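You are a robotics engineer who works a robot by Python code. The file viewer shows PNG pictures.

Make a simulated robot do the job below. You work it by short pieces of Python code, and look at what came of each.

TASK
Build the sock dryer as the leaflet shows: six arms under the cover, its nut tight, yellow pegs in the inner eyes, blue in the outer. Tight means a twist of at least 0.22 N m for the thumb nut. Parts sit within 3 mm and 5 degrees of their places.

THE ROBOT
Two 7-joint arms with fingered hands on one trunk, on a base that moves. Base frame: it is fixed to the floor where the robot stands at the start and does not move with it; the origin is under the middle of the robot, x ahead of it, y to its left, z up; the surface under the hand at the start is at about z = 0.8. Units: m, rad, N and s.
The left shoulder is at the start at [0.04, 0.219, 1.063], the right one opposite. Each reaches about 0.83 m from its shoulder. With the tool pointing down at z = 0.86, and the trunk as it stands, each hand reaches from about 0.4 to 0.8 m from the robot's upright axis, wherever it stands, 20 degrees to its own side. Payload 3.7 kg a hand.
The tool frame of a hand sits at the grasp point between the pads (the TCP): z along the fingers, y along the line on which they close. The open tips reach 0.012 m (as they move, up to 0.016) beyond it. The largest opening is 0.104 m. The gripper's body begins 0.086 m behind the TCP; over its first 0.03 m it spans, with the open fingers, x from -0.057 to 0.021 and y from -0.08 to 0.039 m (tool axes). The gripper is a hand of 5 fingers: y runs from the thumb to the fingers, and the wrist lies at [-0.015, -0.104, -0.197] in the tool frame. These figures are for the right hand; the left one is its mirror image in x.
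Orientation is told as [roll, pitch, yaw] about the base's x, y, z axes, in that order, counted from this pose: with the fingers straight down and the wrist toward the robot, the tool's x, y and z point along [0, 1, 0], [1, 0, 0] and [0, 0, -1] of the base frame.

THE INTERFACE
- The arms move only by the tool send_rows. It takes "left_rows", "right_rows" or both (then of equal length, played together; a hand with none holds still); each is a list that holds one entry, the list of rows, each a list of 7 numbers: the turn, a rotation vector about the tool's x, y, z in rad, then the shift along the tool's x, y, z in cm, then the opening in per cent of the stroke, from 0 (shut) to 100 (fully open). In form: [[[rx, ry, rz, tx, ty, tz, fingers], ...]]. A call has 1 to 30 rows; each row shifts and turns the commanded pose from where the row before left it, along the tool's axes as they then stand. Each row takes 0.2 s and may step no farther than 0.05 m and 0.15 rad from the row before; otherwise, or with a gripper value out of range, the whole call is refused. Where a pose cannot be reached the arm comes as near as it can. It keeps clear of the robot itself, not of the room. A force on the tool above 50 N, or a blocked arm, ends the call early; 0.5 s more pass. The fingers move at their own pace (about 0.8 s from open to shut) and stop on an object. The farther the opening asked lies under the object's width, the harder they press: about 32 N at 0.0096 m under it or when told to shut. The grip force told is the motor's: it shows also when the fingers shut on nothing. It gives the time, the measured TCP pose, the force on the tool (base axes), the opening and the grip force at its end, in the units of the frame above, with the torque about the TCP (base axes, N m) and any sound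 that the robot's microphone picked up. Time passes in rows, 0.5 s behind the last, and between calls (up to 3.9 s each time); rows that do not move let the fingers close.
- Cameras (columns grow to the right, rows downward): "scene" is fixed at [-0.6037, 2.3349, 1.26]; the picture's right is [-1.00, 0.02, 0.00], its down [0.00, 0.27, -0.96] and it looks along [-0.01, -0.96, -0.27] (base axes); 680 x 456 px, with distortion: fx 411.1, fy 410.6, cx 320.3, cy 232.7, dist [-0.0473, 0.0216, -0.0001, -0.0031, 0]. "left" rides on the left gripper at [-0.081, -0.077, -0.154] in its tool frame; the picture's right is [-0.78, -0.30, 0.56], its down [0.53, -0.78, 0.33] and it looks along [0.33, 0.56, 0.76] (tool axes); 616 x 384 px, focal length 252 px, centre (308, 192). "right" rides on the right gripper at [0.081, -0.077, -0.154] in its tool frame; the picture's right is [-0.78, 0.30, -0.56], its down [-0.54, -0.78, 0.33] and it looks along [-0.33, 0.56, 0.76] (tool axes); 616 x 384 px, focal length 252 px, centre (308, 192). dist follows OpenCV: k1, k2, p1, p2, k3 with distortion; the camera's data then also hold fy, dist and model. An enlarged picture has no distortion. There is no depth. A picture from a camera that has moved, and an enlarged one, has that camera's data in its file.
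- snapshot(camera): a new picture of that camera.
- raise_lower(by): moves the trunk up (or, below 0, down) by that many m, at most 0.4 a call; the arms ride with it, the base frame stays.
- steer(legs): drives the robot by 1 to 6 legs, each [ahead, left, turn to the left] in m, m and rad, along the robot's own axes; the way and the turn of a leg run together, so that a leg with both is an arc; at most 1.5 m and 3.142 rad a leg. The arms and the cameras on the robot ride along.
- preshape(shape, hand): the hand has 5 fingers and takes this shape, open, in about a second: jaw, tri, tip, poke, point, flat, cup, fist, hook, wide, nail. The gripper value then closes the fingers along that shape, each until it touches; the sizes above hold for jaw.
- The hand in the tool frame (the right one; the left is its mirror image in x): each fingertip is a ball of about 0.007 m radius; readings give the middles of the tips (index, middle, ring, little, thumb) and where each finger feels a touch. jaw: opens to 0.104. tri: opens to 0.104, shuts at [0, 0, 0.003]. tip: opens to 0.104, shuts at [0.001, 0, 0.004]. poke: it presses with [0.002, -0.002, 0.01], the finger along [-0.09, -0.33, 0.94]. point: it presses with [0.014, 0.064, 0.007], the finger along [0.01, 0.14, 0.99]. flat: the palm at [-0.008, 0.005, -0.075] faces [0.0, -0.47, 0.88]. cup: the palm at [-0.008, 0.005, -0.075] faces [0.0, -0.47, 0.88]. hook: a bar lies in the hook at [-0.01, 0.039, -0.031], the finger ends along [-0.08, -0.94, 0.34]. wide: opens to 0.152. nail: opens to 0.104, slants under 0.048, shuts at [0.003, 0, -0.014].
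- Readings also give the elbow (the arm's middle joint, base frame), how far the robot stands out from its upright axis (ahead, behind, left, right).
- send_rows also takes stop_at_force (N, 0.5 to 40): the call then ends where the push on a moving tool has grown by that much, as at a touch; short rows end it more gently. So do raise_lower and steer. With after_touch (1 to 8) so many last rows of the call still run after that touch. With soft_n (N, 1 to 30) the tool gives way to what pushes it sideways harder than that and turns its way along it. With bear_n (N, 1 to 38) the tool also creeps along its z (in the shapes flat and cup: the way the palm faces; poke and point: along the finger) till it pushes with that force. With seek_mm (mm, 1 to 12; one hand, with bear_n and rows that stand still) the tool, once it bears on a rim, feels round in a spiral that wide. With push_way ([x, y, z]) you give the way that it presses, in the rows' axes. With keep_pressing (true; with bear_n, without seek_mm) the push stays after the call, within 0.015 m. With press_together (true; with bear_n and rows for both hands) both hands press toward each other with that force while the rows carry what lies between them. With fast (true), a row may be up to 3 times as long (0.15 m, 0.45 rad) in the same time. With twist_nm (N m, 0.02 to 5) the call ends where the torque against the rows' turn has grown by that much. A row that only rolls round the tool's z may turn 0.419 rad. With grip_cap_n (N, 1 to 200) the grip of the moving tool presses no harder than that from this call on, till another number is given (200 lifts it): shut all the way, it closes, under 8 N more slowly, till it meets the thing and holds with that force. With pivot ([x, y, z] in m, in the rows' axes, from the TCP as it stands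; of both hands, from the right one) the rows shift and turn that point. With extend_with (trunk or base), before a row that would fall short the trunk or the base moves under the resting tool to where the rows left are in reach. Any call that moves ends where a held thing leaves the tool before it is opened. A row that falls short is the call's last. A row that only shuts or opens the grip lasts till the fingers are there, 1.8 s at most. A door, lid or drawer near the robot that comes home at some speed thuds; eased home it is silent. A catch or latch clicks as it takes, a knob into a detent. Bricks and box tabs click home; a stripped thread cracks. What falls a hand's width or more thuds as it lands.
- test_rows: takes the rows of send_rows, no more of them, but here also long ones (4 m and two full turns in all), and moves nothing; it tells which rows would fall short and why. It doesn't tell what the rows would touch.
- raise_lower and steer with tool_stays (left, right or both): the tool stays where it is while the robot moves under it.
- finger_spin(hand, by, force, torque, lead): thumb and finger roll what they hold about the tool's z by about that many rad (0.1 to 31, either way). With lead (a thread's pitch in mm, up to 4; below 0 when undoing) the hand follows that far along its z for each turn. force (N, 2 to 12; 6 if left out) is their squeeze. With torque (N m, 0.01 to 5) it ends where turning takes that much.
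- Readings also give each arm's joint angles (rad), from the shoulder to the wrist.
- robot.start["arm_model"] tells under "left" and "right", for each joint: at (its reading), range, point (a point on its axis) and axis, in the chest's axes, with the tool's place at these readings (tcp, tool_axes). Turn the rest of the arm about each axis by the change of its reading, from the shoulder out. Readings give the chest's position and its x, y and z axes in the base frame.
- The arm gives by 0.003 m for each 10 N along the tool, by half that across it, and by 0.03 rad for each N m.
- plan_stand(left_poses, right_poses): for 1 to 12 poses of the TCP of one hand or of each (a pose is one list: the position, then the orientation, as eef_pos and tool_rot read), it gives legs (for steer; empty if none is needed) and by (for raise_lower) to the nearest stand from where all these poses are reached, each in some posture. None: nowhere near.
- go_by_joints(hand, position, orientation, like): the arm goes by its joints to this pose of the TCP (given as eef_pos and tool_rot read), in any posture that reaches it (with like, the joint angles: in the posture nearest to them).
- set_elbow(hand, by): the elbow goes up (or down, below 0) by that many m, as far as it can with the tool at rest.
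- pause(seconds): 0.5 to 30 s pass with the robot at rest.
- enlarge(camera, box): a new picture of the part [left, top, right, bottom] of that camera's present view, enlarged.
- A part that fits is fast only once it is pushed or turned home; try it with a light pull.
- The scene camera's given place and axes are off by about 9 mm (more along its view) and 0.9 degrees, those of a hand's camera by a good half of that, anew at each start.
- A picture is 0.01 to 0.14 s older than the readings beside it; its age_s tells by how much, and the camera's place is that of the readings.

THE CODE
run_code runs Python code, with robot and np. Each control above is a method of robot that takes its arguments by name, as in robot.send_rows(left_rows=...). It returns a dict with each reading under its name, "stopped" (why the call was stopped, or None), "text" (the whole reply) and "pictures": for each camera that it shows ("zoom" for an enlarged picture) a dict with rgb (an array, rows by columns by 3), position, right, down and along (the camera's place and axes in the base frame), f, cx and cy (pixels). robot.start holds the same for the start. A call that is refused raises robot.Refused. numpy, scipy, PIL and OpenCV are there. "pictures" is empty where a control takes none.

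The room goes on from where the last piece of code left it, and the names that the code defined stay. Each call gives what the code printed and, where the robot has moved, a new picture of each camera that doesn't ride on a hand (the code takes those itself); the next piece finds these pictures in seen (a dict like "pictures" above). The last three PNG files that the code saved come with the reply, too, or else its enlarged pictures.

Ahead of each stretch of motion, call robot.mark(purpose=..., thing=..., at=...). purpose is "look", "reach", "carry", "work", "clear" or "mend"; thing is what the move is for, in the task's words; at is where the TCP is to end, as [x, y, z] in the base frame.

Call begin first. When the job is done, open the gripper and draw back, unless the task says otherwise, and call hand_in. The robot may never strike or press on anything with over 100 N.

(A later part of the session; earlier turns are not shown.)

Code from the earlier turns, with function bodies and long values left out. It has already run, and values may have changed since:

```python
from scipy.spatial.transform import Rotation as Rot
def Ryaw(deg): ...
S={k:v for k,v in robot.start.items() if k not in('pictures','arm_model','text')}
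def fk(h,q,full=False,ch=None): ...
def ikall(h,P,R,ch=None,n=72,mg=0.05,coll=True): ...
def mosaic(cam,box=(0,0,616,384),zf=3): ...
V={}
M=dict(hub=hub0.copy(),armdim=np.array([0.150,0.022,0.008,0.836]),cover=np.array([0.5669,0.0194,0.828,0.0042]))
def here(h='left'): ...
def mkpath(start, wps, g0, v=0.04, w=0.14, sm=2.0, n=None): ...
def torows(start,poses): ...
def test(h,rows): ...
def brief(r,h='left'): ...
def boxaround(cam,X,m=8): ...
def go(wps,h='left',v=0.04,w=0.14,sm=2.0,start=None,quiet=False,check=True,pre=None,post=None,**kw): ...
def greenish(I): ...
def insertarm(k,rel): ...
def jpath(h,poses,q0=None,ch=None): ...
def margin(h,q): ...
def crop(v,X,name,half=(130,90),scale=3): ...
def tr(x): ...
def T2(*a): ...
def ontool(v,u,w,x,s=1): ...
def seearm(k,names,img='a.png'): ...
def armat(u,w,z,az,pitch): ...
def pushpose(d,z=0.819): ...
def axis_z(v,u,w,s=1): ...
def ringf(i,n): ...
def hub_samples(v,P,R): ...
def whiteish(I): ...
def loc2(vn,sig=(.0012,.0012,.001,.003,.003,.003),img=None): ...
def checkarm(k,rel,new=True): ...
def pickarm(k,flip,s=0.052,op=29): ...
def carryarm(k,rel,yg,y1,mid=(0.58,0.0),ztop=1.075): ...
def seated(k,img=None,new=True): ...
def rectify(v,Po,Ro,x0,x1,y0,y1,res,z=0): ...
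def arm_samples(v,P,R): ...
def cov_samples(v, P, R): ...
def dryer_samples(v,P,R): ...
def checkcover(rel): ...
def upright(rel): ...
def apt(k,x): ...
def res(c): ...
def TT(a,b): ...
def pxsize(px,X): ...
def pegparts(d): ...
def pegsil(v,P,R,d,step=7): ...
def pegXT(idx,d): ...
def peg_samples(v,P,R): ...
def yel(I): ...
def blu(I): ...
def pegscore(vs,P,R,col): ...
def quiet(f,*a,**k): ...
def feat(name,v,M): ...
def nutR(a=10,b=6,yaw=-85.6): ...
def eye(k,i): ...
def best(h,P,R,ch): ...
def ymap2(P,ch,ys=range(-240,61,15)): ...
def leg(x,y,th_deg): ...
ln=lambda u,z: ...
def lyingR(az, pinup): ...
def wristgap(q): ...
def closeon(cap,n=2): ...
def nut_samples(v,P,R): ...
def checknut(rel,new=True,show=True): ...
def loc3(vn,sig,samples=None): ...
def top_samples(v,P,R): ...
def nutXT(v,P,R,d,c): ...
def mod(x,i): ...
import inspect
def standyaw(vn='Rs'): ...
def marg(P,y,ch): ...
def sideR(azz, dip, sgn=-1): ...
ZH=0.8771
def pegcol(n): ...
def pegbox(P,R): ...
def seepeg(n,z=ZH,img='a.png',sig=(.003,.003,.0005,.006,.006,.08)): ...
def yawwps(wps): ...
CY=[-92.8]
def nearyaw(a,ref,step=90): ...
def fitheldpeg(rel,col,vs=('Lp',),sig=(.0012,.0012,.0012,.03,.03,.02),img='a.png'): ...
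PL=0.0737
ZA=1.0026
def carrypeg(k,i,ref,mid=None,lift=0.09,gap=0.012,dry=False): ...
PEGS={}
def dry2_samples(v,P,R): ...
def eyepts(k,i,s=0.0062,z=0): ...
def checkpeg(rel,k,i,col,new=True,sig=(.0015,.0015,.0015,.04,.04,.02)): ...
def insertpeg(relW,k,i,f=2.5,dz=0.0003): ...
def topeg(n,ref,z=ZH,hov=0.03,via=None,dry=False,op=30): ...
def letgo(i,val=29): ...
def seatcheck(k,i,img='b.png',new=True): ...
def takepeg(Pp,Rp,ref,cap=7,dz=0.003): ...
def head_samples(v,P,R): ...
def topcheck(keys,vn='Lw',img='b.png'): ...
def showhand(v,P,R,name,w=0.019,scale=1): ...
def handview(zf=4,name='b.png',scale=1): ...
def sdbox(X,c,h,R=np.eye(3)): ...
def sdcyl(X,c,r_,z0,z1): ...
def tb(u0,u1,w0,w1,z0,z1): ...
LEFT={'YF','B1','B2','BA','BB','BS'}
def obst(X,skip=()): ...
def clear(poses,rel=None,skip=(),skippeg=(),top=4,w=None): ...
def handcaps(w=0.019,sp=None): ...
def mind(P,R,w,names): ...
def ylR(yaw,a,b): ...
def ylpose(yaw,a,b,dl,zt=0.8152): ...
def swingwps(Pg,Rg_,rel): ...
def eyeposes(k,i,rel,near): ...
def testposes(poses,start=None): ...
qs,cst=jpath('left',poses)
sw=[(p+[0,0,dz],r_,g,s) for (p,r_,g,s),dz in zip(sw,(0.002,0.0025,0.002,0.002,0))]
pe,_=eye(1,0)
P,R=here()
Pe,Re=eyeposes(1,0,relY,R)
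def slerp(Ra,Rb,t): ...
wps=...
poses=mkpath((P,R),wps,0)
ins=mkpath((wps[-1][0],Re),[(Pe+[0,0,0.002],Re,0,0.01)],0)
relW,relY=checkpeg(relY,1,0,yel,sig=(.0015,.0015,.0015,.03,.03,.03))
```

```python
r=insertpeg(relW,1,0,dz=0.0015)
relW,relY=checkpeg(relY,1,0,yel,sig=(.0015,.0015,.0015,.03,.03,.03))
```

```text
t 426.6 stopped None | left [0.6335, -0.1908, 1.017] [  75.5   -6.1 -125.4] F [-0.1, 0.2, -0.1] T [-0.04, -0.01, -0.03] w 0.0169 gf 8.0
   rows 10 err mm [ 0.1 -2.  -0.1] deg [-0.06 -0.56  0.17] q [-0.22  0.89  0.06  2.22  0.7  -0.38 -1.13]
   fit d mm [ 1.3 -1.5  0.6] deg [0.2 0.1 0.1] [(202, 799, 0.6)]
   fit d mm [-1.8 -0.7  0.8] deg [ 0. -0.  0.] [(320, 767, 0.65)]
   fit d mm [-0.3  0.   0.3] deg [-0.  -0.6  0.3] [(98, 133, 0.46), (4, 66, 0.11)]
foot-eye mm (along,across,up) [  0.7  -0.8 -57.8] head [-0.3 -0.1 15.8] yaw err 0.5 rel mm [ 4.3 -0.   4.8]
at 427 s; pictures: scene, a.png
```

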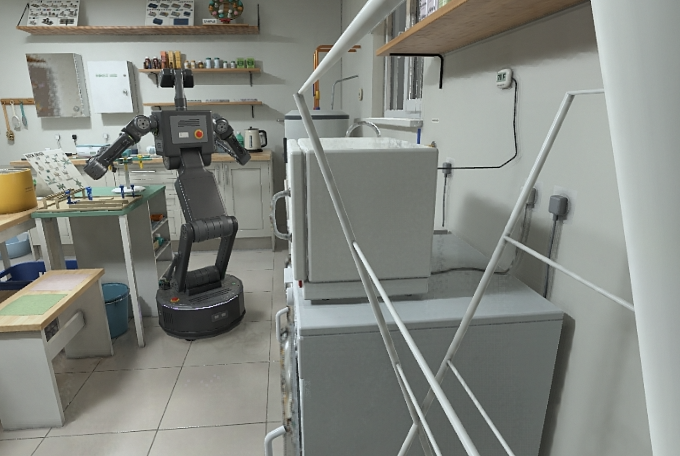

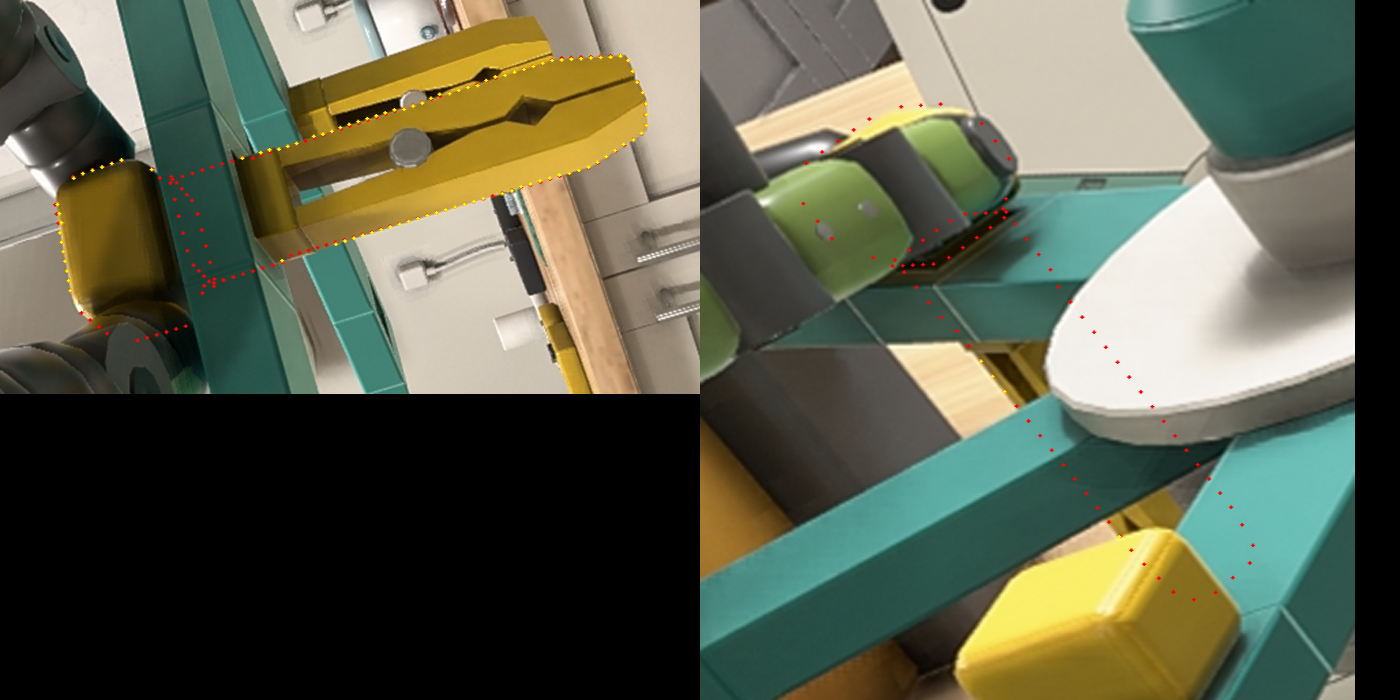

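```python
PEGS[(1,0)]='YL'
P,R=here();x,y,a=M['BB'];y1=nearyaw(np.degrees(a),-133);Re=Ryaw(y1);Pe=np.r_[x,y,ZH+0.03]
wps=[(P+[-0.004,0.004,0.024],R,29,0.015),(P+[0.0,0.045,0.04],slerp(R,Re,0.3),30),(np.r_[0.665,-0.03,1.0],slerp(R,Re,0.8),30),(np.r_[x,y-0.005,ZH+0.065],Re,30),(Pe,Re,30,0.025)]
poses=mkpath((P,R),wps,28);clear(poses[1:],top=6);print(len(poses),testposes(poses))
qs,cst=jpath('left',poses);print(cst,qs[::3].round(2))
```

```text
clear: peg10 7.7 @0 [ 0.    -0.022  0.004] | arm1 16.0 @0 [ 0.    -0.022  0.004] | peg20 18.3 @0 [-0.011  0.03  -0.077] | BB 21.0 @13 [ 0.    -0.022  0.004] | cover 29.6 @0 [-0.002  0.028 -0.007] | arm2 30.5 @0 [-0.011  0.03  -0.077]
15 every row is in reach
left fingertips at the last pose, as now bent (base frame): [[0.664, 0.015, 0.904], [0.681, 0.02, 0.966], [0.695, 0.01, 0.973], [0.705, 0.003, 0.977], [0.685, 0.036, 0.904]]
1.6683653879279166 [[-0.21  0.86  0.08  2.22  0.75 -0.42 -1.19]
 [-0.18  0.92  0.25  2.28  1.02 -0.7  -1.19]
 [-0.08  1.    0.42  2.14  1.46 -1.18 -1.23]
 [ 0.    1.07  0.41  1.83  1.69 -1.56 -1.3 ]
 [ 0.04  1.14  0.18  1.51  1.77 -1.7  -1.45]]
at 427 s; pictures: scene
```

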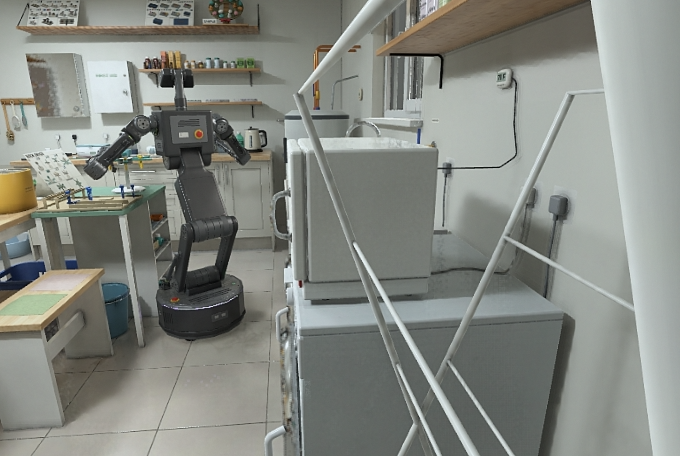

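```python
letgo(0,28)
robot.mark(purpose='reach',thing='blue peg',at=[float(x),float(y),ZH-0.002])
r=go(wps);CY[0]=y1
seatcheck(1,0)
Pp,Rp=seepeg('BB');print(S['left_elbow'])
```

```text
t 427.9 stopped None | left [0.6336, -0.1909, 1.0173] [  75.5   -6.1 -125.4] F [0.5, -0.5, -0.4] T [-0.01, 0.01, -0.01] w 0.0304 gf 0.0
   tips [[-0.0001, 0.0211, 0.0037], [0.0089, -0.0046, -0.0495], [0.0254, -0.0064, -0.0566], [0.0362, -0.008, -0.0646], [0.0004, -0.0233, 0.003]]
t 432.0 stopped None | left [0.6743, 0.0245, 0.9088] [   0.1   -0.2 -133.4] F [0.0, 0.4, 0.1] T [0.02, 0.06, -0.01] w 0.0322 gf 0.1
   rows 15 err mm [0.  0.5 1.7] deg [-0.08 -0.    0.01] q [-0.66  1.7   0.19  1.49  2.45 -1.15 -1.8 ]
   fit d mm [-0.1 -0.3  0.4] deg [-0.3  0.4 -1.5] [(14, 66, 0.53)]
seat 1 0 mm [ 0.2 -0.   0.4] tilt [-0.   0.5]
   fit d mm [ 0.4 -0.1 -0. ] deg [-0.  -0.2  0.3] [(49, 76, 0.06)]
BB [0.674  0.0239 0.8771] yaw 46.9
[0.5646, 0.2719, 1.2352]
at 432 s; pictures: scene, b.png, a.png
```

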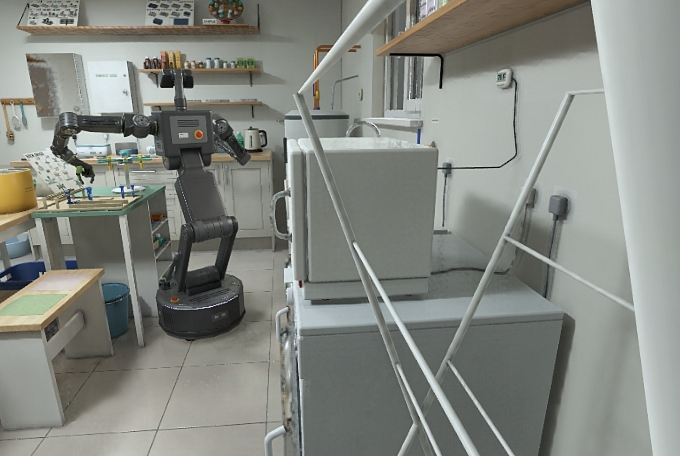

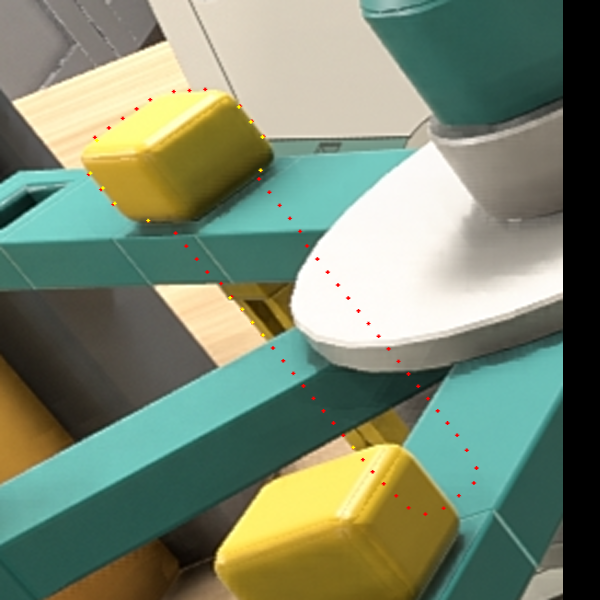

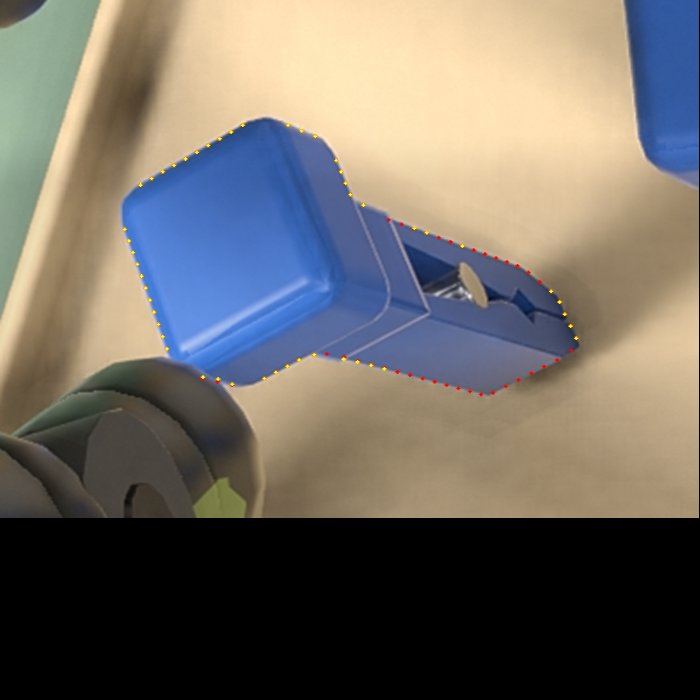

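```python
relP=takepeg(Pp,Rp,-133,dz=0.0012);LEFT.discard('BB')
wps=carrypeg(-1,1,-64,dry=True);poses=mkpath(here(),wps,0);clear(poses[2:],relP)
r=carrypeg(-1,1,-64)
relW,relP=checkpeg(relP,-1,1,blu)
V['Lw']=mosaic('left',(0,0,616,384),3);topcheck(list(PEGS))
```

```text
t 433.3 stopped None | left [0.6744, 0.024, 0.8754] [  -0.1   -0.2 -132.8] F [-0.8, -0.8, -0.2] T [-0.03, 0.0, 0.01] w 0.0276 gf 0.1
   rows 5 err mm [ 1.   0.1 -1.4] deg [0.02 0.12 0.17] q [-0.9   1.78  0.26  1.45  2.59 -1.05 -1.92]
t 434.6 stopped None | left [0.6742, 0.0241, 0.8754] [  -0.1   -0.2 -132.8] F [-0.7, -0.6, 0.1] T [0.01, 0.0, 0.0] w 0.0156 gf 6.9
   tips [-0.0018, 0.0133, 0.0038] [0.0003, -0.0166, 0.0033]
rows 20 cost 3.4830977388142372 min foot z over dryer 1.029
   clear: peg:arm-1 10.1 @17  | peg:peg-10 18.2 @14  | peg:peg10 21.3 @9  | peg:peg00 22.1 @11 
rows 20 cost 3.4830977388142372 min foot z over dryer 1.029
NOT SENT: left hand would fall short: row 17, 18, 19, 20 (row 17: joint 1, 2 at its end (1 is at the shoulder); short by 0.008 m and 0.017 rad; another posture of the arm reaches the last pose; with extend_with the robot looks for a place from which the rows are in reach)
left fingertips at the last pose, as now bent (base frame): [[0.649, -0.434, 1.082], [0.652, -0.415, 1.138], [0.665, -0.404, 1.146], [0.674, -0.4, 1.152], [0.638, -0.407, 1.083]]
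Traceback (most recent call last):
  File "code156", line 3, in <module>
    r=carrypeg(-1,1,-64)
  File "code124", line 14, in carrypeg
    r=go(wps);CY[0]=y1;return r
  File "code40", line 16, in go
    print('NOT SENT:',t);raise RuntimeError('reach')
                         ^^^^^^^^^^^^^^^^^^^^^^^^^^^
RuntimeError: reach
at 435 s; pictures: scene
```

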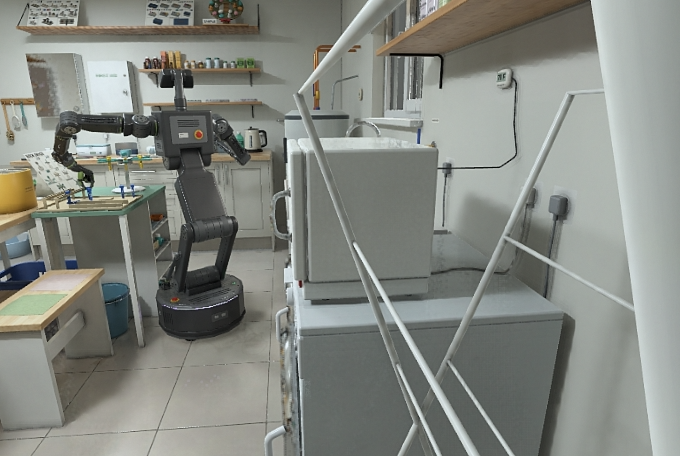

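```python
P,R=here()
def tpath(wps,v=0.04,w=0.14):
    poses=mkpath((P,R),wps,0,v,w);rr=torows((P,R),poses)
    if len(rr)>30:rr=torows((P,R),poses[1::2]+poses[-1:])
    return len(poses),test('left',rr).split('\n')[0][:200]
for k,ref in((-1,-64),(-2,-124),(0,-4),(2,-64),(3,-184),(3,-4)):
    w_=quiet(carrypeg,k,1,ref,dry=True);w_=w_+[(w_[-1][0]-[0,0,0.07],w_[-1][1],0)];print(k,ref,tpath(w_))
w_=quiet(carrypeg,-1,1,-64,dry=True);print('slow',tpath(w_,0.025,0.09))
qs,cst=jpath('left',mkpath((P,R),w_,0));print(qs[::2].round(2));print([fk('left',q,True)[2][3].round(3) for q in qs[::2]])
```

```text
-1 -64 (22, 'left hand would fall short: row 17, 18, 19, 20, 21 (row 17: joint 1, 2 at its end (1 is at the shoulder); short by 0.004 m and 0.0 rad; another posture of the arm reaches the last pose; with extend_wi')
-2 -124 (24, 'left hand would fall short: row 18, 19, 20, 21, 22, 23 (row 18: joint 1, 2 at its end (1 is at the shoulder); short by 0.011 m and 0.0 rad; another posture of the arm reaches the last pose; with exten')
0 -4 (24, 'left hand would fall short: row 23 (row 23: joint 1, 2 at its end (1 is at the shoulder); short by 0.016 m and 0.0 rad; another posture of the arm reaches the last pose; with extend_with the robot loo')
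2 -64 (18, 'every row is in reach')
3 -184 (20, 'left hand would fall short: row 17, 18, 19 (row 17: joint 1, 2 at its end (1 is at the shoulder); short by 0.011 m and 0.017 rad; another posture of the arm reaches the last pose; with extend_with the')
3 -4 (24, 'left hand would fall short: row 19, 20, 21, 22, 23 (row 19: joint 1, 2 at its end (1 is at the shoulder); short by 0.007 m and 0.035 rad; another posture of the arm reaches the last pose; with extend_')
slow (27, 'left hand would fall short: row 24, 25, 26, 27 (row 24: joint 1, 2 at its end (1 is at the shoulder); short by 0.007 m and 0.017 rad; another posture of the arm reaches the last pose; with extend_with')
[[-0.93  1.76  0.32  1.45  2.55 -1.07 -1.9 ]
 [-0.63  1.69  0.2   1.5   2.41 -1.18 -1.75]
 [ 0.05  1.59 -0.16  1.57  2.23 -1.34 -1.44]
 [ 0.74  1.51 -0.6   1.66  2.08 -1.35 -0.99]
 [ 1.39  1.42 -1.1   1.7   1.94 -1.33 -0.59]
 [ 1.45  1.23 -1.12  1.67  1.74 -1.29 -0.28]
 [ 1.52  1.02 -1.2   1.58  1.55 -1.26 -0.01]
 [ 1.59  0.79 -1.29  1.4   1.41 -1.23  0.2 ]
 [ 1.61  0.59 -1.33  1.19  1.3  -1.22  0.33]
 [ 1.59  0.48 -1.33  1.07  1.23 -1.2   0.38]]
[array([0.577, 0.258, 1.234]), array([0.565, 0.28 , 1.231]), array([0.555, 0.297, 1.213]), array([0.562, 0.287, 1.2  ]), array([0.578, 0.258, 1.208]), array([0.6  , 0.201, 1.204]), array([0.61 , 0.134, 1.208]), array([0.606, 0.062, 1.221]), array([ 0.588, -0.001,  1.226]), array([ 0.573, -0.033,  1.221])]
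at 435 s; pictures: scene
```

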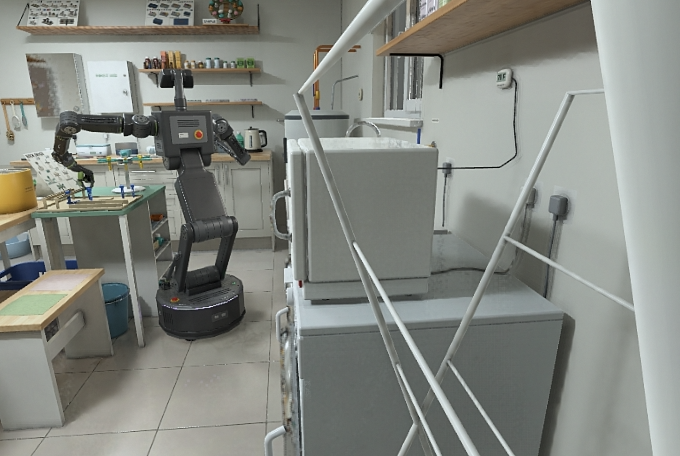

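```python
def manifold(P,R,q0):
    Q,E,Mg=ikall('left',P,R,n=144,mg=-0.05);k=(Q[:,5]<0)&(Q[:,0]>-1.2)&(Q[:,0]<2.3)&(Q[:,2]>-2.3)&(Q[:,2]<1.2)&(E[:,2]>1.08)
    Q,E,Mg=Q[k],E[k],Mg[k];o=np.argsort(-E[:,2])
    for j in o:print(Q[j].round(2),E[j].round(3),Mg[j].round(2))
manifold(P,R,None);print(S['left_joint angles'],S['left_elbow']);print()
manifold(P+[0,0,0.09],R,None)
```

```text
[-1.01  2.38 -0.42  1.44 -2.58 -1.05 -2.68] [0.593 0.099 1.315] 0.15
[-0.99  2.35 -0.39  1.44 -2.62 -1.04 -2.65] [0.593 0.107 1.314] 0.16
[-1.02  2.4  -0.44  1.44 -2.53 -1.07 -2.71] [0.592 0.091 1.314] 0.13
[-0.98  2.33 -0.37  1.44 -2.67 -1.02 -2.62] [0.594 0.115 1.314] 0.18
[-1.04  2.43 -0.46  1.44 -2.49 -1.09 -2.73] [0.592 0.083 1.314] 0.11
[-0.96  2.3  -0.35  1.44 -2.72 -1.01 -2.58] [0.594 0.124 1.313] 0.14
[-1.05  2.45 -0.49  1.44 -2.44 -1.11 -2.76] [0.591 0.075 1.313] 0.1
[-0.95  2.28 -0.32  1.44 -2.77 -1.   -2.55] [0.594 0.132 1.312] 0.09
[-1.07  2.48 -0.51  1.44 -2.4  -1.13 -2.78] [0.59  0.067 1.312] 0.08
[-0.93  2.25 -0.3   1.44 -2.82 -0.99 -2.52] [0.594 0.14  1.31 ] 0.04
[-1.09  2.5  -0.53  1.44 -2.36 -1.15 -2.81] [0.589 0.059 1.31 ] 0.06
[-0.92  2.22 -0.28  1.44 -2.87 -0.98 -2.48] [0.594 0.147 1.309] -0.01
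[-1.11  2.53 -0.55  1.44 -2.32 -1.17 -2.83] [0.588 0.051 1.308] 0.04
[-1.12  2.55 -0.58  1.44 -2.28 -1.19 -2.85] [0.587 0.044 1.306] 0.02
[-1.14  2.57 -0.6   1.44 -2.24 -1.21 -2.87] [0.586 0.036 1.304] -0.01
[-1.16  2.59 -0.63  1.44 -2.2  -1.24 -2.89] [0.585 0.029 1.301] -0.03
[-0.84  1.95 -0.    1.44  2.89 -0.98 -2.13] [0.587 0.219 1.273] -0.03
[-0.84  1.92  0.03  1.44  2.84 -0.98 -2.09] [0.586 0.226 1.268] 0.02
[-0.85  1.89  0.07  1.44  2.79 -0.99 -2.06] [0.585 0.231 1.263] 0.07
[-0.86  1.87  0.11  1.44  2.74 -1.   -2.02] [0.584 0.237 1.257] 0.12
[-0.87  1.84  0.15  1.44  2.69 -1.02 -1.99] [0.582 0.243 1.251] 0.17
[-0.89  1.81  0.21  1.44  2.64 -1.03 -1.96] [0.581 0.248 1.245] 0.22
[-0.92  1.79  0.27  1.44  2.6  -1.05 -1.93] [0.579 0.253 1.239] 0.23
[-0.96  1.76  0.34  1.44  2.55 -1.06 -1.9 ] [0.578 0.257 1.232] 0.19
[-1.02  1.73  0.44  1.44  2.51 -1.08 -1.87] [0.576 0.262 1.226] 0.13
[-1.11  1.71  0.56  1.44  2.46 -1.1  -1.85] [0.574 0.266 1.219] 0.04
[ 1.71  1.47 -2.19  1.44  2.38 -1.14 -1.8 ] [0.57  0.273 1.205] 0.37
[ 1.44  1.49 -1.89  1.44  2.33 -1.16 -1.77] [0.568 0.276 1.198] 0.53
[ 1.1   1.49 -1.52  1.44  2.29 -1.18 -1.75] [0.566 0.279 1.19 ] 0.57
[ 0.78  1.48 -1.17  1.44  2.25 -1.2  -1.73] [0.564 0.281 1.183] 0.61
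[ 0.53  1.47 -0.88  1.44  2.22 -1.23 -1.71] [0.562 0.283 1.175] 0.65
[ 0.35  1.45 -0.68  1.44  2.18 -1.25 -1.69] [0.56  0.285 1.168] 0.68
[ 0.24  1.43 -0.53  1.44  2.14 -1.28 -1.68] [0.558 0.286 1.16 ] 0.72
[ 0.16  1.4  -0.41  1.44  2.1  -1.3  -1.66] [0.555 0.287 1.152] 0.71
[ 0.1   1.38 -0.32  1.44  2.07 -1.33 -1.64] [0.553 0.288 1.145] 0.68
[ 0.06  1.35 -0.25  1.44  2.03 -1.35 -1.63] [0.551 0.288 1.137] 0.65
[ 0.04  1.32 -0.19  1.44  2.   -1.38 -1.62] [0.549 0.288 1.129] 0.63
[ 0.02  1.3  -0.14  1.44  1.97 -1.41 -1.61] [0.546 0.288 1.121] 0.6
[ 0.01  1.27 -0.1   1.44  1.93 -1.44 -1.59] [0.544 0.287 1.114] 0.57
[ 0.    1.24 -0.06  1.44  1.9  -1.46 -1.58] [0.541 0.286 1.106] 0.54
[-0.    1.21 -0.02  1.44  1.87 -1.49 -1.57] [0.539 0.285 1.098] 0.52
[-0.    1.18  0.01  1.44  1.83 -1.52 -1.57] [0.537 0.283 1.091] 0.49
[-0.    1.16  0.05  1.44  1.8  -1.55 -1.56] [0.534 0.281 1.083] 0.46
[-0.902, 1.777, 0.265, 1.449, 2.585, -1.049, -1.923] [0.5815, 0.2557, 1.2408]

[-0.74  2.49 -0.58  1.53 -2.62 -1.17 -2.59] [0.561 0.103 1.38 ] 0.08
[-0.76  2.51 -0.61  1.53 -2.58 -1.18 -2.62] [0.561 0.094 1.38 ] 0.06
[-0.72  2.46 -0.56  1.53 -2.66 -1.15 -2.56] [0.562 0.111 1.38 ] 0.1
[-0.78  2.53 -0.63  1.53 -2.54 -1.2  -2.65] [0.56  0.086 1.379] 0.03
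[-0.7   2.44 -0.55  1.53 -2.7  -1.14 -2.53] [0.562 0.12  1.379] 0.13
[-0.8   2.56 -0.65  1.53 -2.5  -1.22 -2.68] [0.56  0.077 1.378] 0.01
[-0.68  2.41 -0.53  1.53 -2.75 -1.12 -2.5 ] [0.563 0.128 1.378] 0.11
[-0.82  2.58 -0.67  1.53 -2.46 -1.24 -2.7 ] [0.559 0.069 1.377] -0.01
[-0.66  2.39 -0.51  1.53 -2.79 -1.11 -2.47] [0.563 0.137 1.377] 0.07
[-0.84  2.6  -0.69  1.53 -2.42 -1.26 -2.73] [0.558 0.06  1.376] -0.04
[-0.64  2.36 -0.49  1.53 -2.84 -1.1  -2.43] [0.563 0.145 1.375] 0.02
[-0.62  2.33 -0.47  1.53 -2.88 -1.09 -2.4 ] [0.564 0.154 1.373] -0.02
[-0.42  2.04 -0.27  1.53  2.88 -1.09 -2.01] [0.564 0.235 1.328] -0.02
[-0.4   2.01 -0.26  1.53  2.84 -1.1  -1.98] [0.564 0.242 1.322] 0.02
[-0.39  1.98 -0.24  1.53  2.79 -1.11 -1.95] [0.563 0.248 1.316] 0.07
[-0.37  1.95 -0.22  1.53  2.75 -1.12 -1.91] [0.563 0.253 1.309] 0.11
[-0.35  1.92 -0.21  1.53  2.7  -1.14 -1.88] [0.563 0.259 1.302] 0.16
[-0.33  1.89 -0.19  1.53  2.66 -1.15 -1.85] [0.562 0.264 1.295] 0.2
[-0.32  1.87 -0.17  1.53  2.62 -1.17 -1.82] [0.562 0.268 1.288] 0.24
[-0.3   1.84 -0.16  1.53  2.58 -1.18 -1.79] [0.561 0.273 1.281] 0.29
[-0.28  1.81 -0.14  1.53  2.54 -1.2  -1.76] [0.561 0.277 1.274] 0.33
[-0.26  1.78 -0.13  1.53  2.5  -1.22 -1.74] [0.56  0.281 1.266] 0.37
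[-0.25  1.75 -0.11  1.53  2.46 -1.24 -1.71] [0.559 0.284 1.258] 0.4
[-0.23  1.72 -0.1   1.53  2.42 -1.26 -1.68] [0.559 0.287 1.25 ] 0.44
[-0.21  1.69 -0.09  1.53  2.38 -1.28 -1.66] [0.558 0.29  1.242] 0.48
[-0.18  1.66 -0.08  1.53  2.34 -1.3  -1.64] [0.557 0.292 1.234] 0.52
[-0.16  1.63 -0.07  1.53  2.31 -1.32 -1.61] [0.557 0.294 1.225] 0.55
[-0.11  1.61 -0.08  1.53  2.27 -1.35 -1.59] [0.556 0.296 1.217] 0.59
[ 0.22  1.58 -0.38  1.53  2.24 -1.37 -1.57] [0.555 0.297 1.209] 0.62
[-0.23  1.55  0.1   1.53  2.21 -1.4  -1.55] [0.554 0.298 1.2  ] 0.61
[-0.17  1.52  0.07  1.53  2.17 -1.42 -1.54] [0.553 0.299 1.192] 0.58
[-0.14  1.49  0.07  1.53  2.14 -1.45 -1.52] [0.552 0.299 1.183] 0.56
[-0.11  1.46  0.08  1.53  2.11 -1.48 -1.5 ] [0.552 0.299 1.174] 0.53
[-0.09  1.43  0.09  1.53  2.08 -1.5  -1.49] [0.551 0.298 1.166] 0.5
[-0.07  1.4   0.11  1.53  2.04 -1.53 -1.47] [0.55  0.297 1.157] 0.48
[-0.06  1.37  0.12  1.53  2.01 -1.56 -1.46] [0.549 0.296 1.149] 0.45
[-0.04  1.34  0.14  1.53  1.98 -1.59 -1.44] [0.548 0.294 1.141] 0.42
[-0.02  1.32  0.15  1.53  1.95 -1.62 -1.43] [0.547 0.292 1.132] 0.39
[-0.    1.29  0.17  1.53  1.92 -1.65 -1.42] [0.546 0.29  1.124] 0.36
[ 0.01  1.26  0.18  1.53  1.89 -1.67 -1.41] [0.545 0.287 1.116] 0.33
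[ 0.03  1.23  0.2   1.53  1.87 -1.7  -1.4 ] [0.544 0.284 1.108] 0.3
[ 0.05  1.2   0.22  1.53  1.84 -1.73 -1.39] [0.543 0.281 1.1  ] 0.27
[ 0.07  1.17  0.23  1.53  1.81 -1.77 -1.38] [0.542 0.277 1.093] 0.24
[ 0.08  1.14  0.25  1.53  1.78 -1.8  -1.38] [0.541 0.273 1.085] 0.21
at 435 s; pictures: none, as the robot has not moved
```

```python
pe,_=eye(-1,1);robot.mark(purpose='carry',thing='blue peg',at=[float(pe[0]),float(pe[1]),1.016])
r=go([(P+[0,0,0.012],R,0,0.012),(P+[0,0,0.095],R,0,0.035)],sm=1.5);print(S['left_elbow'])
r=robot.set_elbow(hand='left',by=float(1.16-S['left_elbow'][2]));brief(r);print(S['left_elbow'],S['left_joint angles'])
P,R=here();y0=-133;y1=nearyaw(np.degrees(eye(-1,1)[1]),-64);Pe=np.r_[pe[:2],ZA+PL+0.01];d=Pe[:2]-P[:2]
wps=[(np.r_[P[:2]+0.25*d,1.103],Ryaw(y0+(y1-y0)*0.45),0),(np.r_[P[:2]+0.9*d,1.11],Ryaw(y0+(y1-y0)*0.92),0),(Pe,Ryaw(y1),0,0.02)]
print(tpath(wps+[(Pe-[0,0,0.07],Ryaw(y1),0)]));clear(mkpath((P,R),wps,0),relP)
```

```text
t 436.1 stopped None | left [0.6751, 0.0232, 0.9703] [  -0.1   -0.1 -132.8] F [-0.4, 0.9, -0.6] T [-0.01, 0.0, -0.01] w 0.0137 gf 7.6
   rows 5 err mm [-0.7 -1.   1.8] deg [ 0.   -0.02 -0.03] q [-0.33  1.54  0.23  1.54  2.19 -1.42 -1.54]
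[0.5529, 0.2988, 1.1974]
t 437.0 stopped None | left [0.6748, 0.0231, 0.9682] [  -0.1   -0.2 -132.8] F [0.7, -0.7, -0.6] T [0.0, 0.0, -0.02] w 0.0137 gf 7.2
[0.5474, 0.2974, 1.1741] [-0.113, 1.436, 0.112, 1.536, 2.082, -1.501, -1.487]
(18, 'every row is in reach')
   clear: peg:arm-1 10.1 @16  | peg:peg-10 19.6 @13  | peg:peg00 23.0 @10  | peg:peg10 23.4 @7
at 437 s; pictures: scene
```

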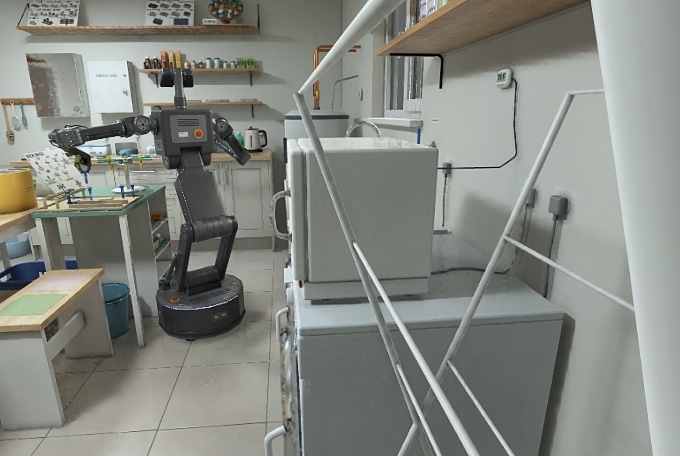

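```python
r=go(wps);CY[0]=y1
relW,relP=checkpeg(relP,-1,1,blu)
V['Lw']=mosaic('left',(0,0,616,384),3);topcheck(list(PEGS))
```

```text
t 441.6 stopped None | left [0.6429, -0.4198, 1.0893] [ -0.1   0.2 -64.3] F [-0.3, 0.0, -0.8] T [0.0, -0.04, 0.02] w 0.0137 gf 7.2
   rows 17 err mm [-3.6 -0.1  2.2] deg [ 0.07  0.16 -0.27] q [ 1.35  0.35 -0.79  1.09  0.83 -1.43  0.26]
   fit d mm [ 1.3 -0.3  1.2] deg [0.1 0.1 0.1] [(81, 674, 0.39)]
   fit d mm [ 0.8 -1.   0.3] deg [ 0.   0.1 -0. ] [(437, 767, 0.7)]
   fit d mm [0.7 0.8 1.9] deg [ 0.6 -1.8 -0.5] [(49, 75, 0.43), (63, 75, 0.42)]
foot-eye mm (along,across,up) [-5.9 -6.3 14.5] head [-3.6 -5.6 88.2] yaw err -0.9 rel mm [-1.  -1.1 -3.1]
0 0 not in view
2 0 not in view
3 0 not in view
-2 0 off mm [ 0.3  0.4 -0.1] yaw 0.1 n 39 40
-1 0 off mm [-0.2  0.6  0.2] yaw -0.6 n 22 22
1 0 not in view
at 442 s; pictures: scene, a.png, b.png
```

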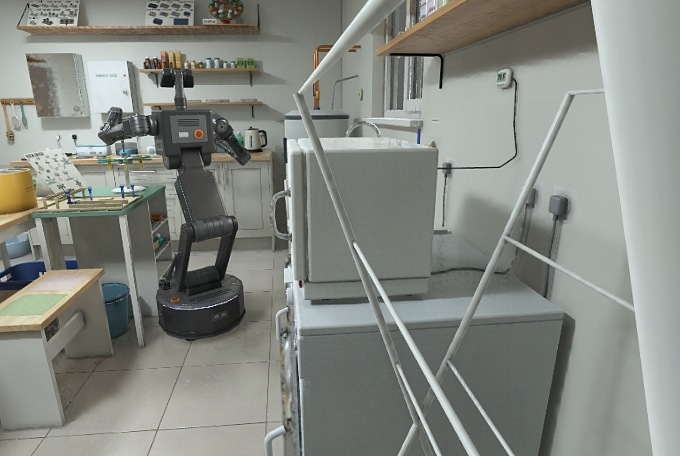

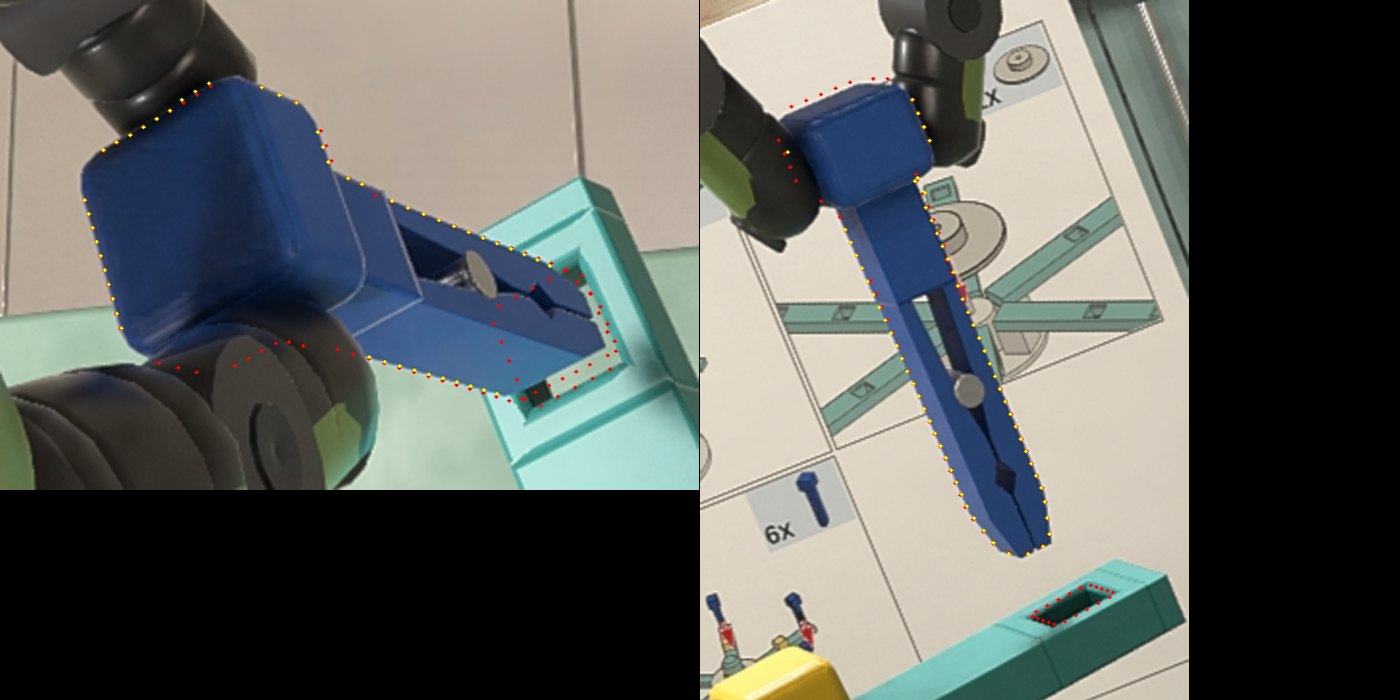

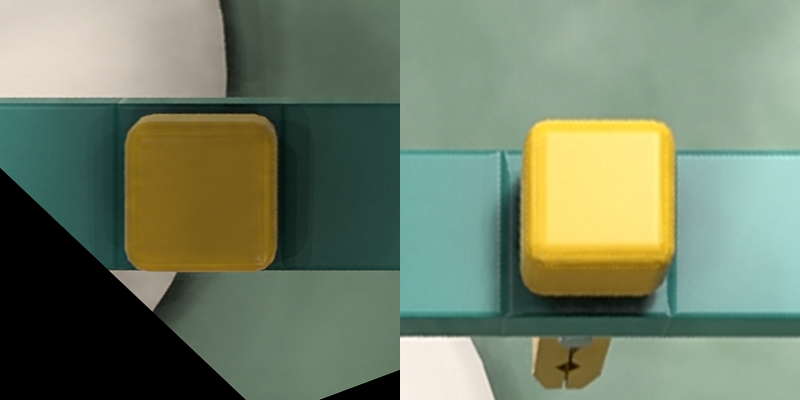

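```python
def blu2(I):return (I[...,2]>I[...,0]*1.25+6)&(I[...,2]>I[...,1]*1.08)
relW,relP=checkpeg((np.array([-0.0006,-0.001,-0.002]),relP[1]),-1,1,blu2,new=False)
```

```text
   fit d mm [ 1.3 -0.3  1.2] deg [0.1 0.1 0.1] [(81, 674, 0.39)]
   fit d mm [ 0.8 -1.   0.3] deg [ 0.   0.1 -0. ] [(437, 767, 0.7)]
   fit d mm [0.1 0.5 1.1] deg [ 0.2 -0.  -0.1] [(50, 75, 0.66), (62, 74, 0.37)]
foot-eye mm (along,across,up) [-6.  -6.5 14.6] head [-3.7 -5.6 88.2] yaw err -1.0 rel mm [-1.  -1.1 -3.2]
at 442 s; pictures: a.png
```

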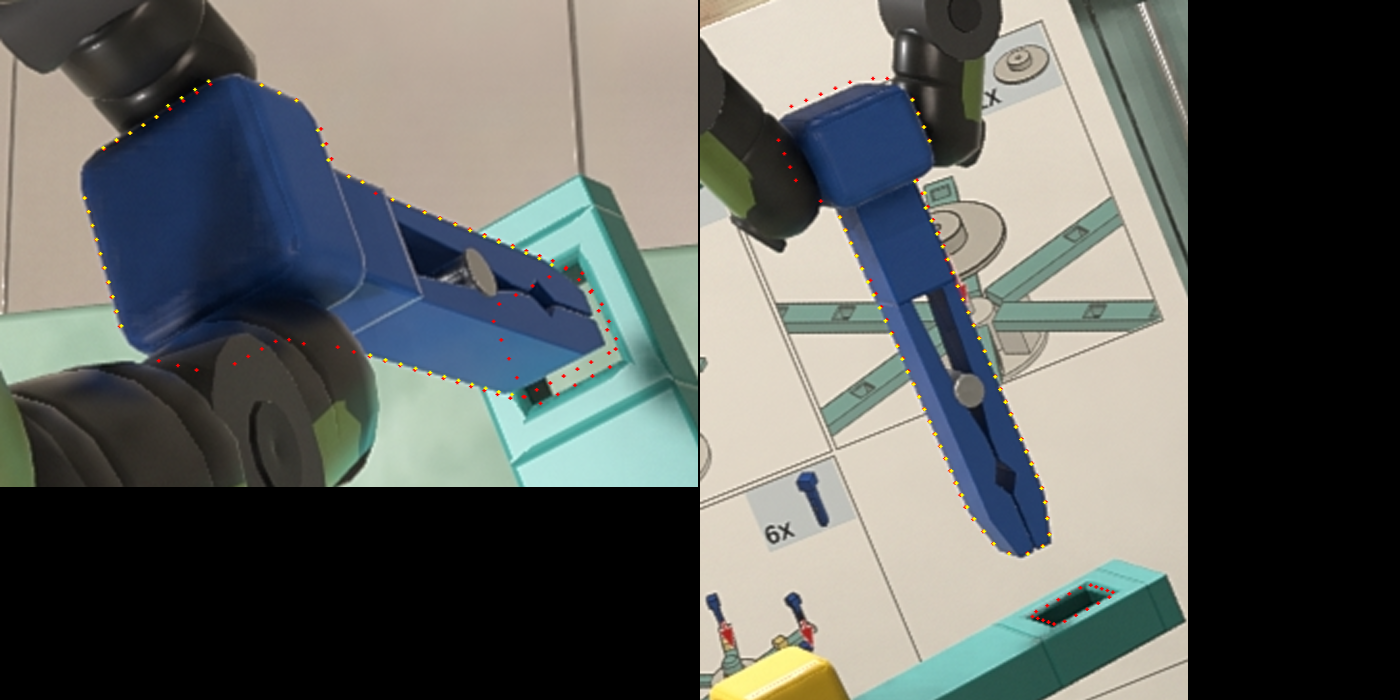

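```python
r=insertpeg(relW,-1,1,dz=0.0022)
relW,relP=checkpeg(relP,-1,1,blu2)
```

```text
t 445.3 stopped None | left [0.65, -0.422, 1.0179] [  0.6  -1.7 -63.3] F [0.2, 0.2, 2.0] T [0.02, 0.01, -0.04] w 0.013 gf 7.3
   rows 12 err mm [2.6 0.2 2. ] deg [-0.15 -0.14  0.19] q [ 1.2   0.38 -0.8   1.13  0.75 -1.29  0.29]
   fit d mm [ 0.9 -2.1  0.6] deg [ 0.  -0.1  0. ] [(35, 677, 0.49)]
   fit d mm [ 0.9 -0.9  0.4] deg [0.  0.2 0. ] [(419, 768, 0.68)]
   fit d mm [-1.8 -1.5 -2.5] deg [0.8 0.2 0.3] [(35, 73, 0.33), (50, 64, 0.28)]
foot-eye mm (along,across,up) [  1.8   4.1 -57.9] head [ 1.5  5.3 15.8] yaw err 0.5 rel mm [ 0.5  0.6 -0.6]
at 445 s; pictures: scene, a.png
```

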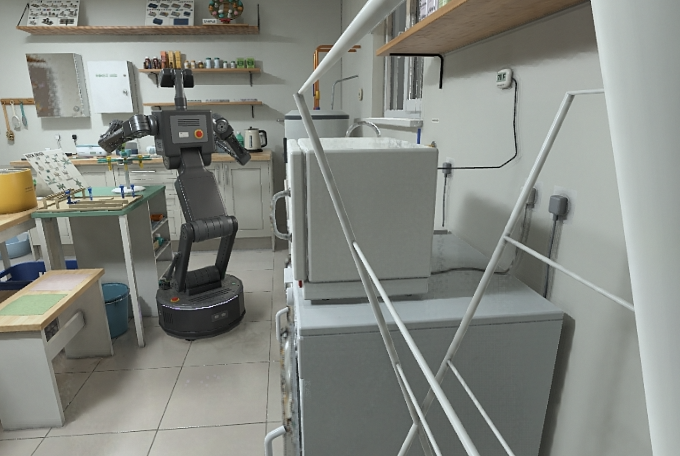

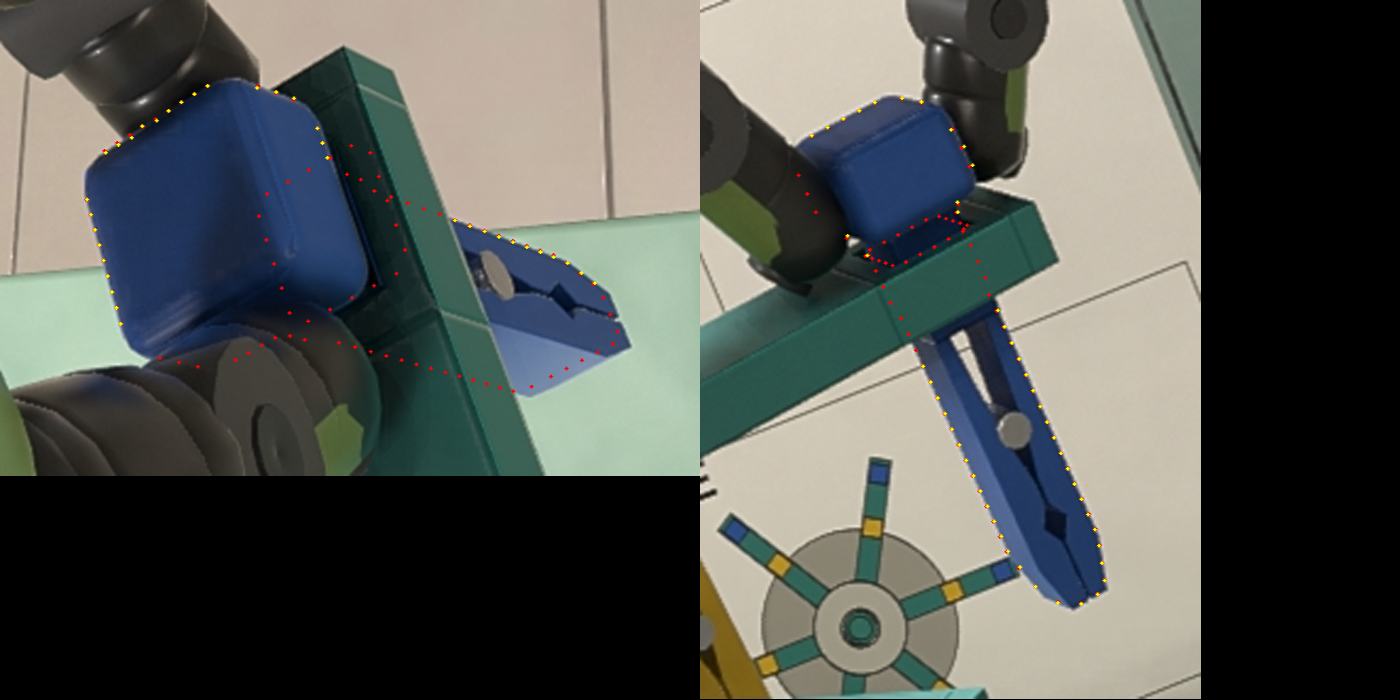

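```python
blu=blu2
src=inspect.getsource(checkpeg).replace("V['Lc']=mosaic('left',boxaround('left',X,60),4)","V['Lc']=mosaic('left',(150,40,616,384),4)");exec(src)
PEGS[(-1,1)]='BB'
wps=topeg('BS',-86,z=0.8803,dry=True);poses=mkpath(here(),wps,28);clear(poses[2:],skip=['peg-11'])
letgo(1,27)
r=topeg('BS',-86,z=0.8803)
seatcheck(-1,1)
Pp,Rp=seepeg('BS',z=0.8803,sig=(.003,.003,.0005,.03,.03,.1));print(np.degrees(Rp[:2,2]))
```

```text
rows 20 cost 3.5415564030825797 0.28
   clear: BS 20.9 @17 [ 0.    -0.022  0.004] | peg-10 22.9 @0 [ 0.    -0.022  0.004] | peg00 27.7 @3 [-0.001  0.022  0.004] | rack1 31.8 @17 [ 0.    -0.022  0.004]
t 446.6 stopped None | left [0.6511, -0.4229, 1.0182] [  0.7  -1.7 -63.2] F [0.6, -0.2, 4.1] T [0.1, 0.03, 0.03] w 0.0303 gf 0.0
   tips [[0.0, 0.0223, 0.0032], [0.0083, -0.0042, -0.0483], [0.025, -0.0069, -0.0581], [0.0359, -0.0081, -0.0635], [0.0, -0.025, 0.003]]
rows 20 cost 3.555380467458554 0.28
t 451.7 stopped None | left [0.7114, 0.1585, 0.9091] [  0.    0.1 -85.5] F [0.5, -0.3, -0.8] T [0.04, 0.0, 0.01] w 0.0325 gf 0.0
   rows 20 err mm [ 0.8  2.6 -1.5] deg [ 0.13  0.05 -0.03] q [ 0.94  1.92 -1.57  1.56  2.62 -0.79 -1.54]
   fit d mm [0.1 0.1 0.4] deg [ 1.3 -0.3 -1.1] [(53, 63, 0.22)]
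seat -1 1 mm [-0.3 -0.1  0.4] tilt [-1.3 -0.3]
   fit d mm [-0.2  1.1  0.2] deg [ 0.3  0.1 -6.1] [(39, 77, 0.31)]
BS [0.7107 0.1589 0.8805] yaw -1.7
[ 0.1419 -0.2568]
at 452 s; pictures: scene, b.png, a.png
```

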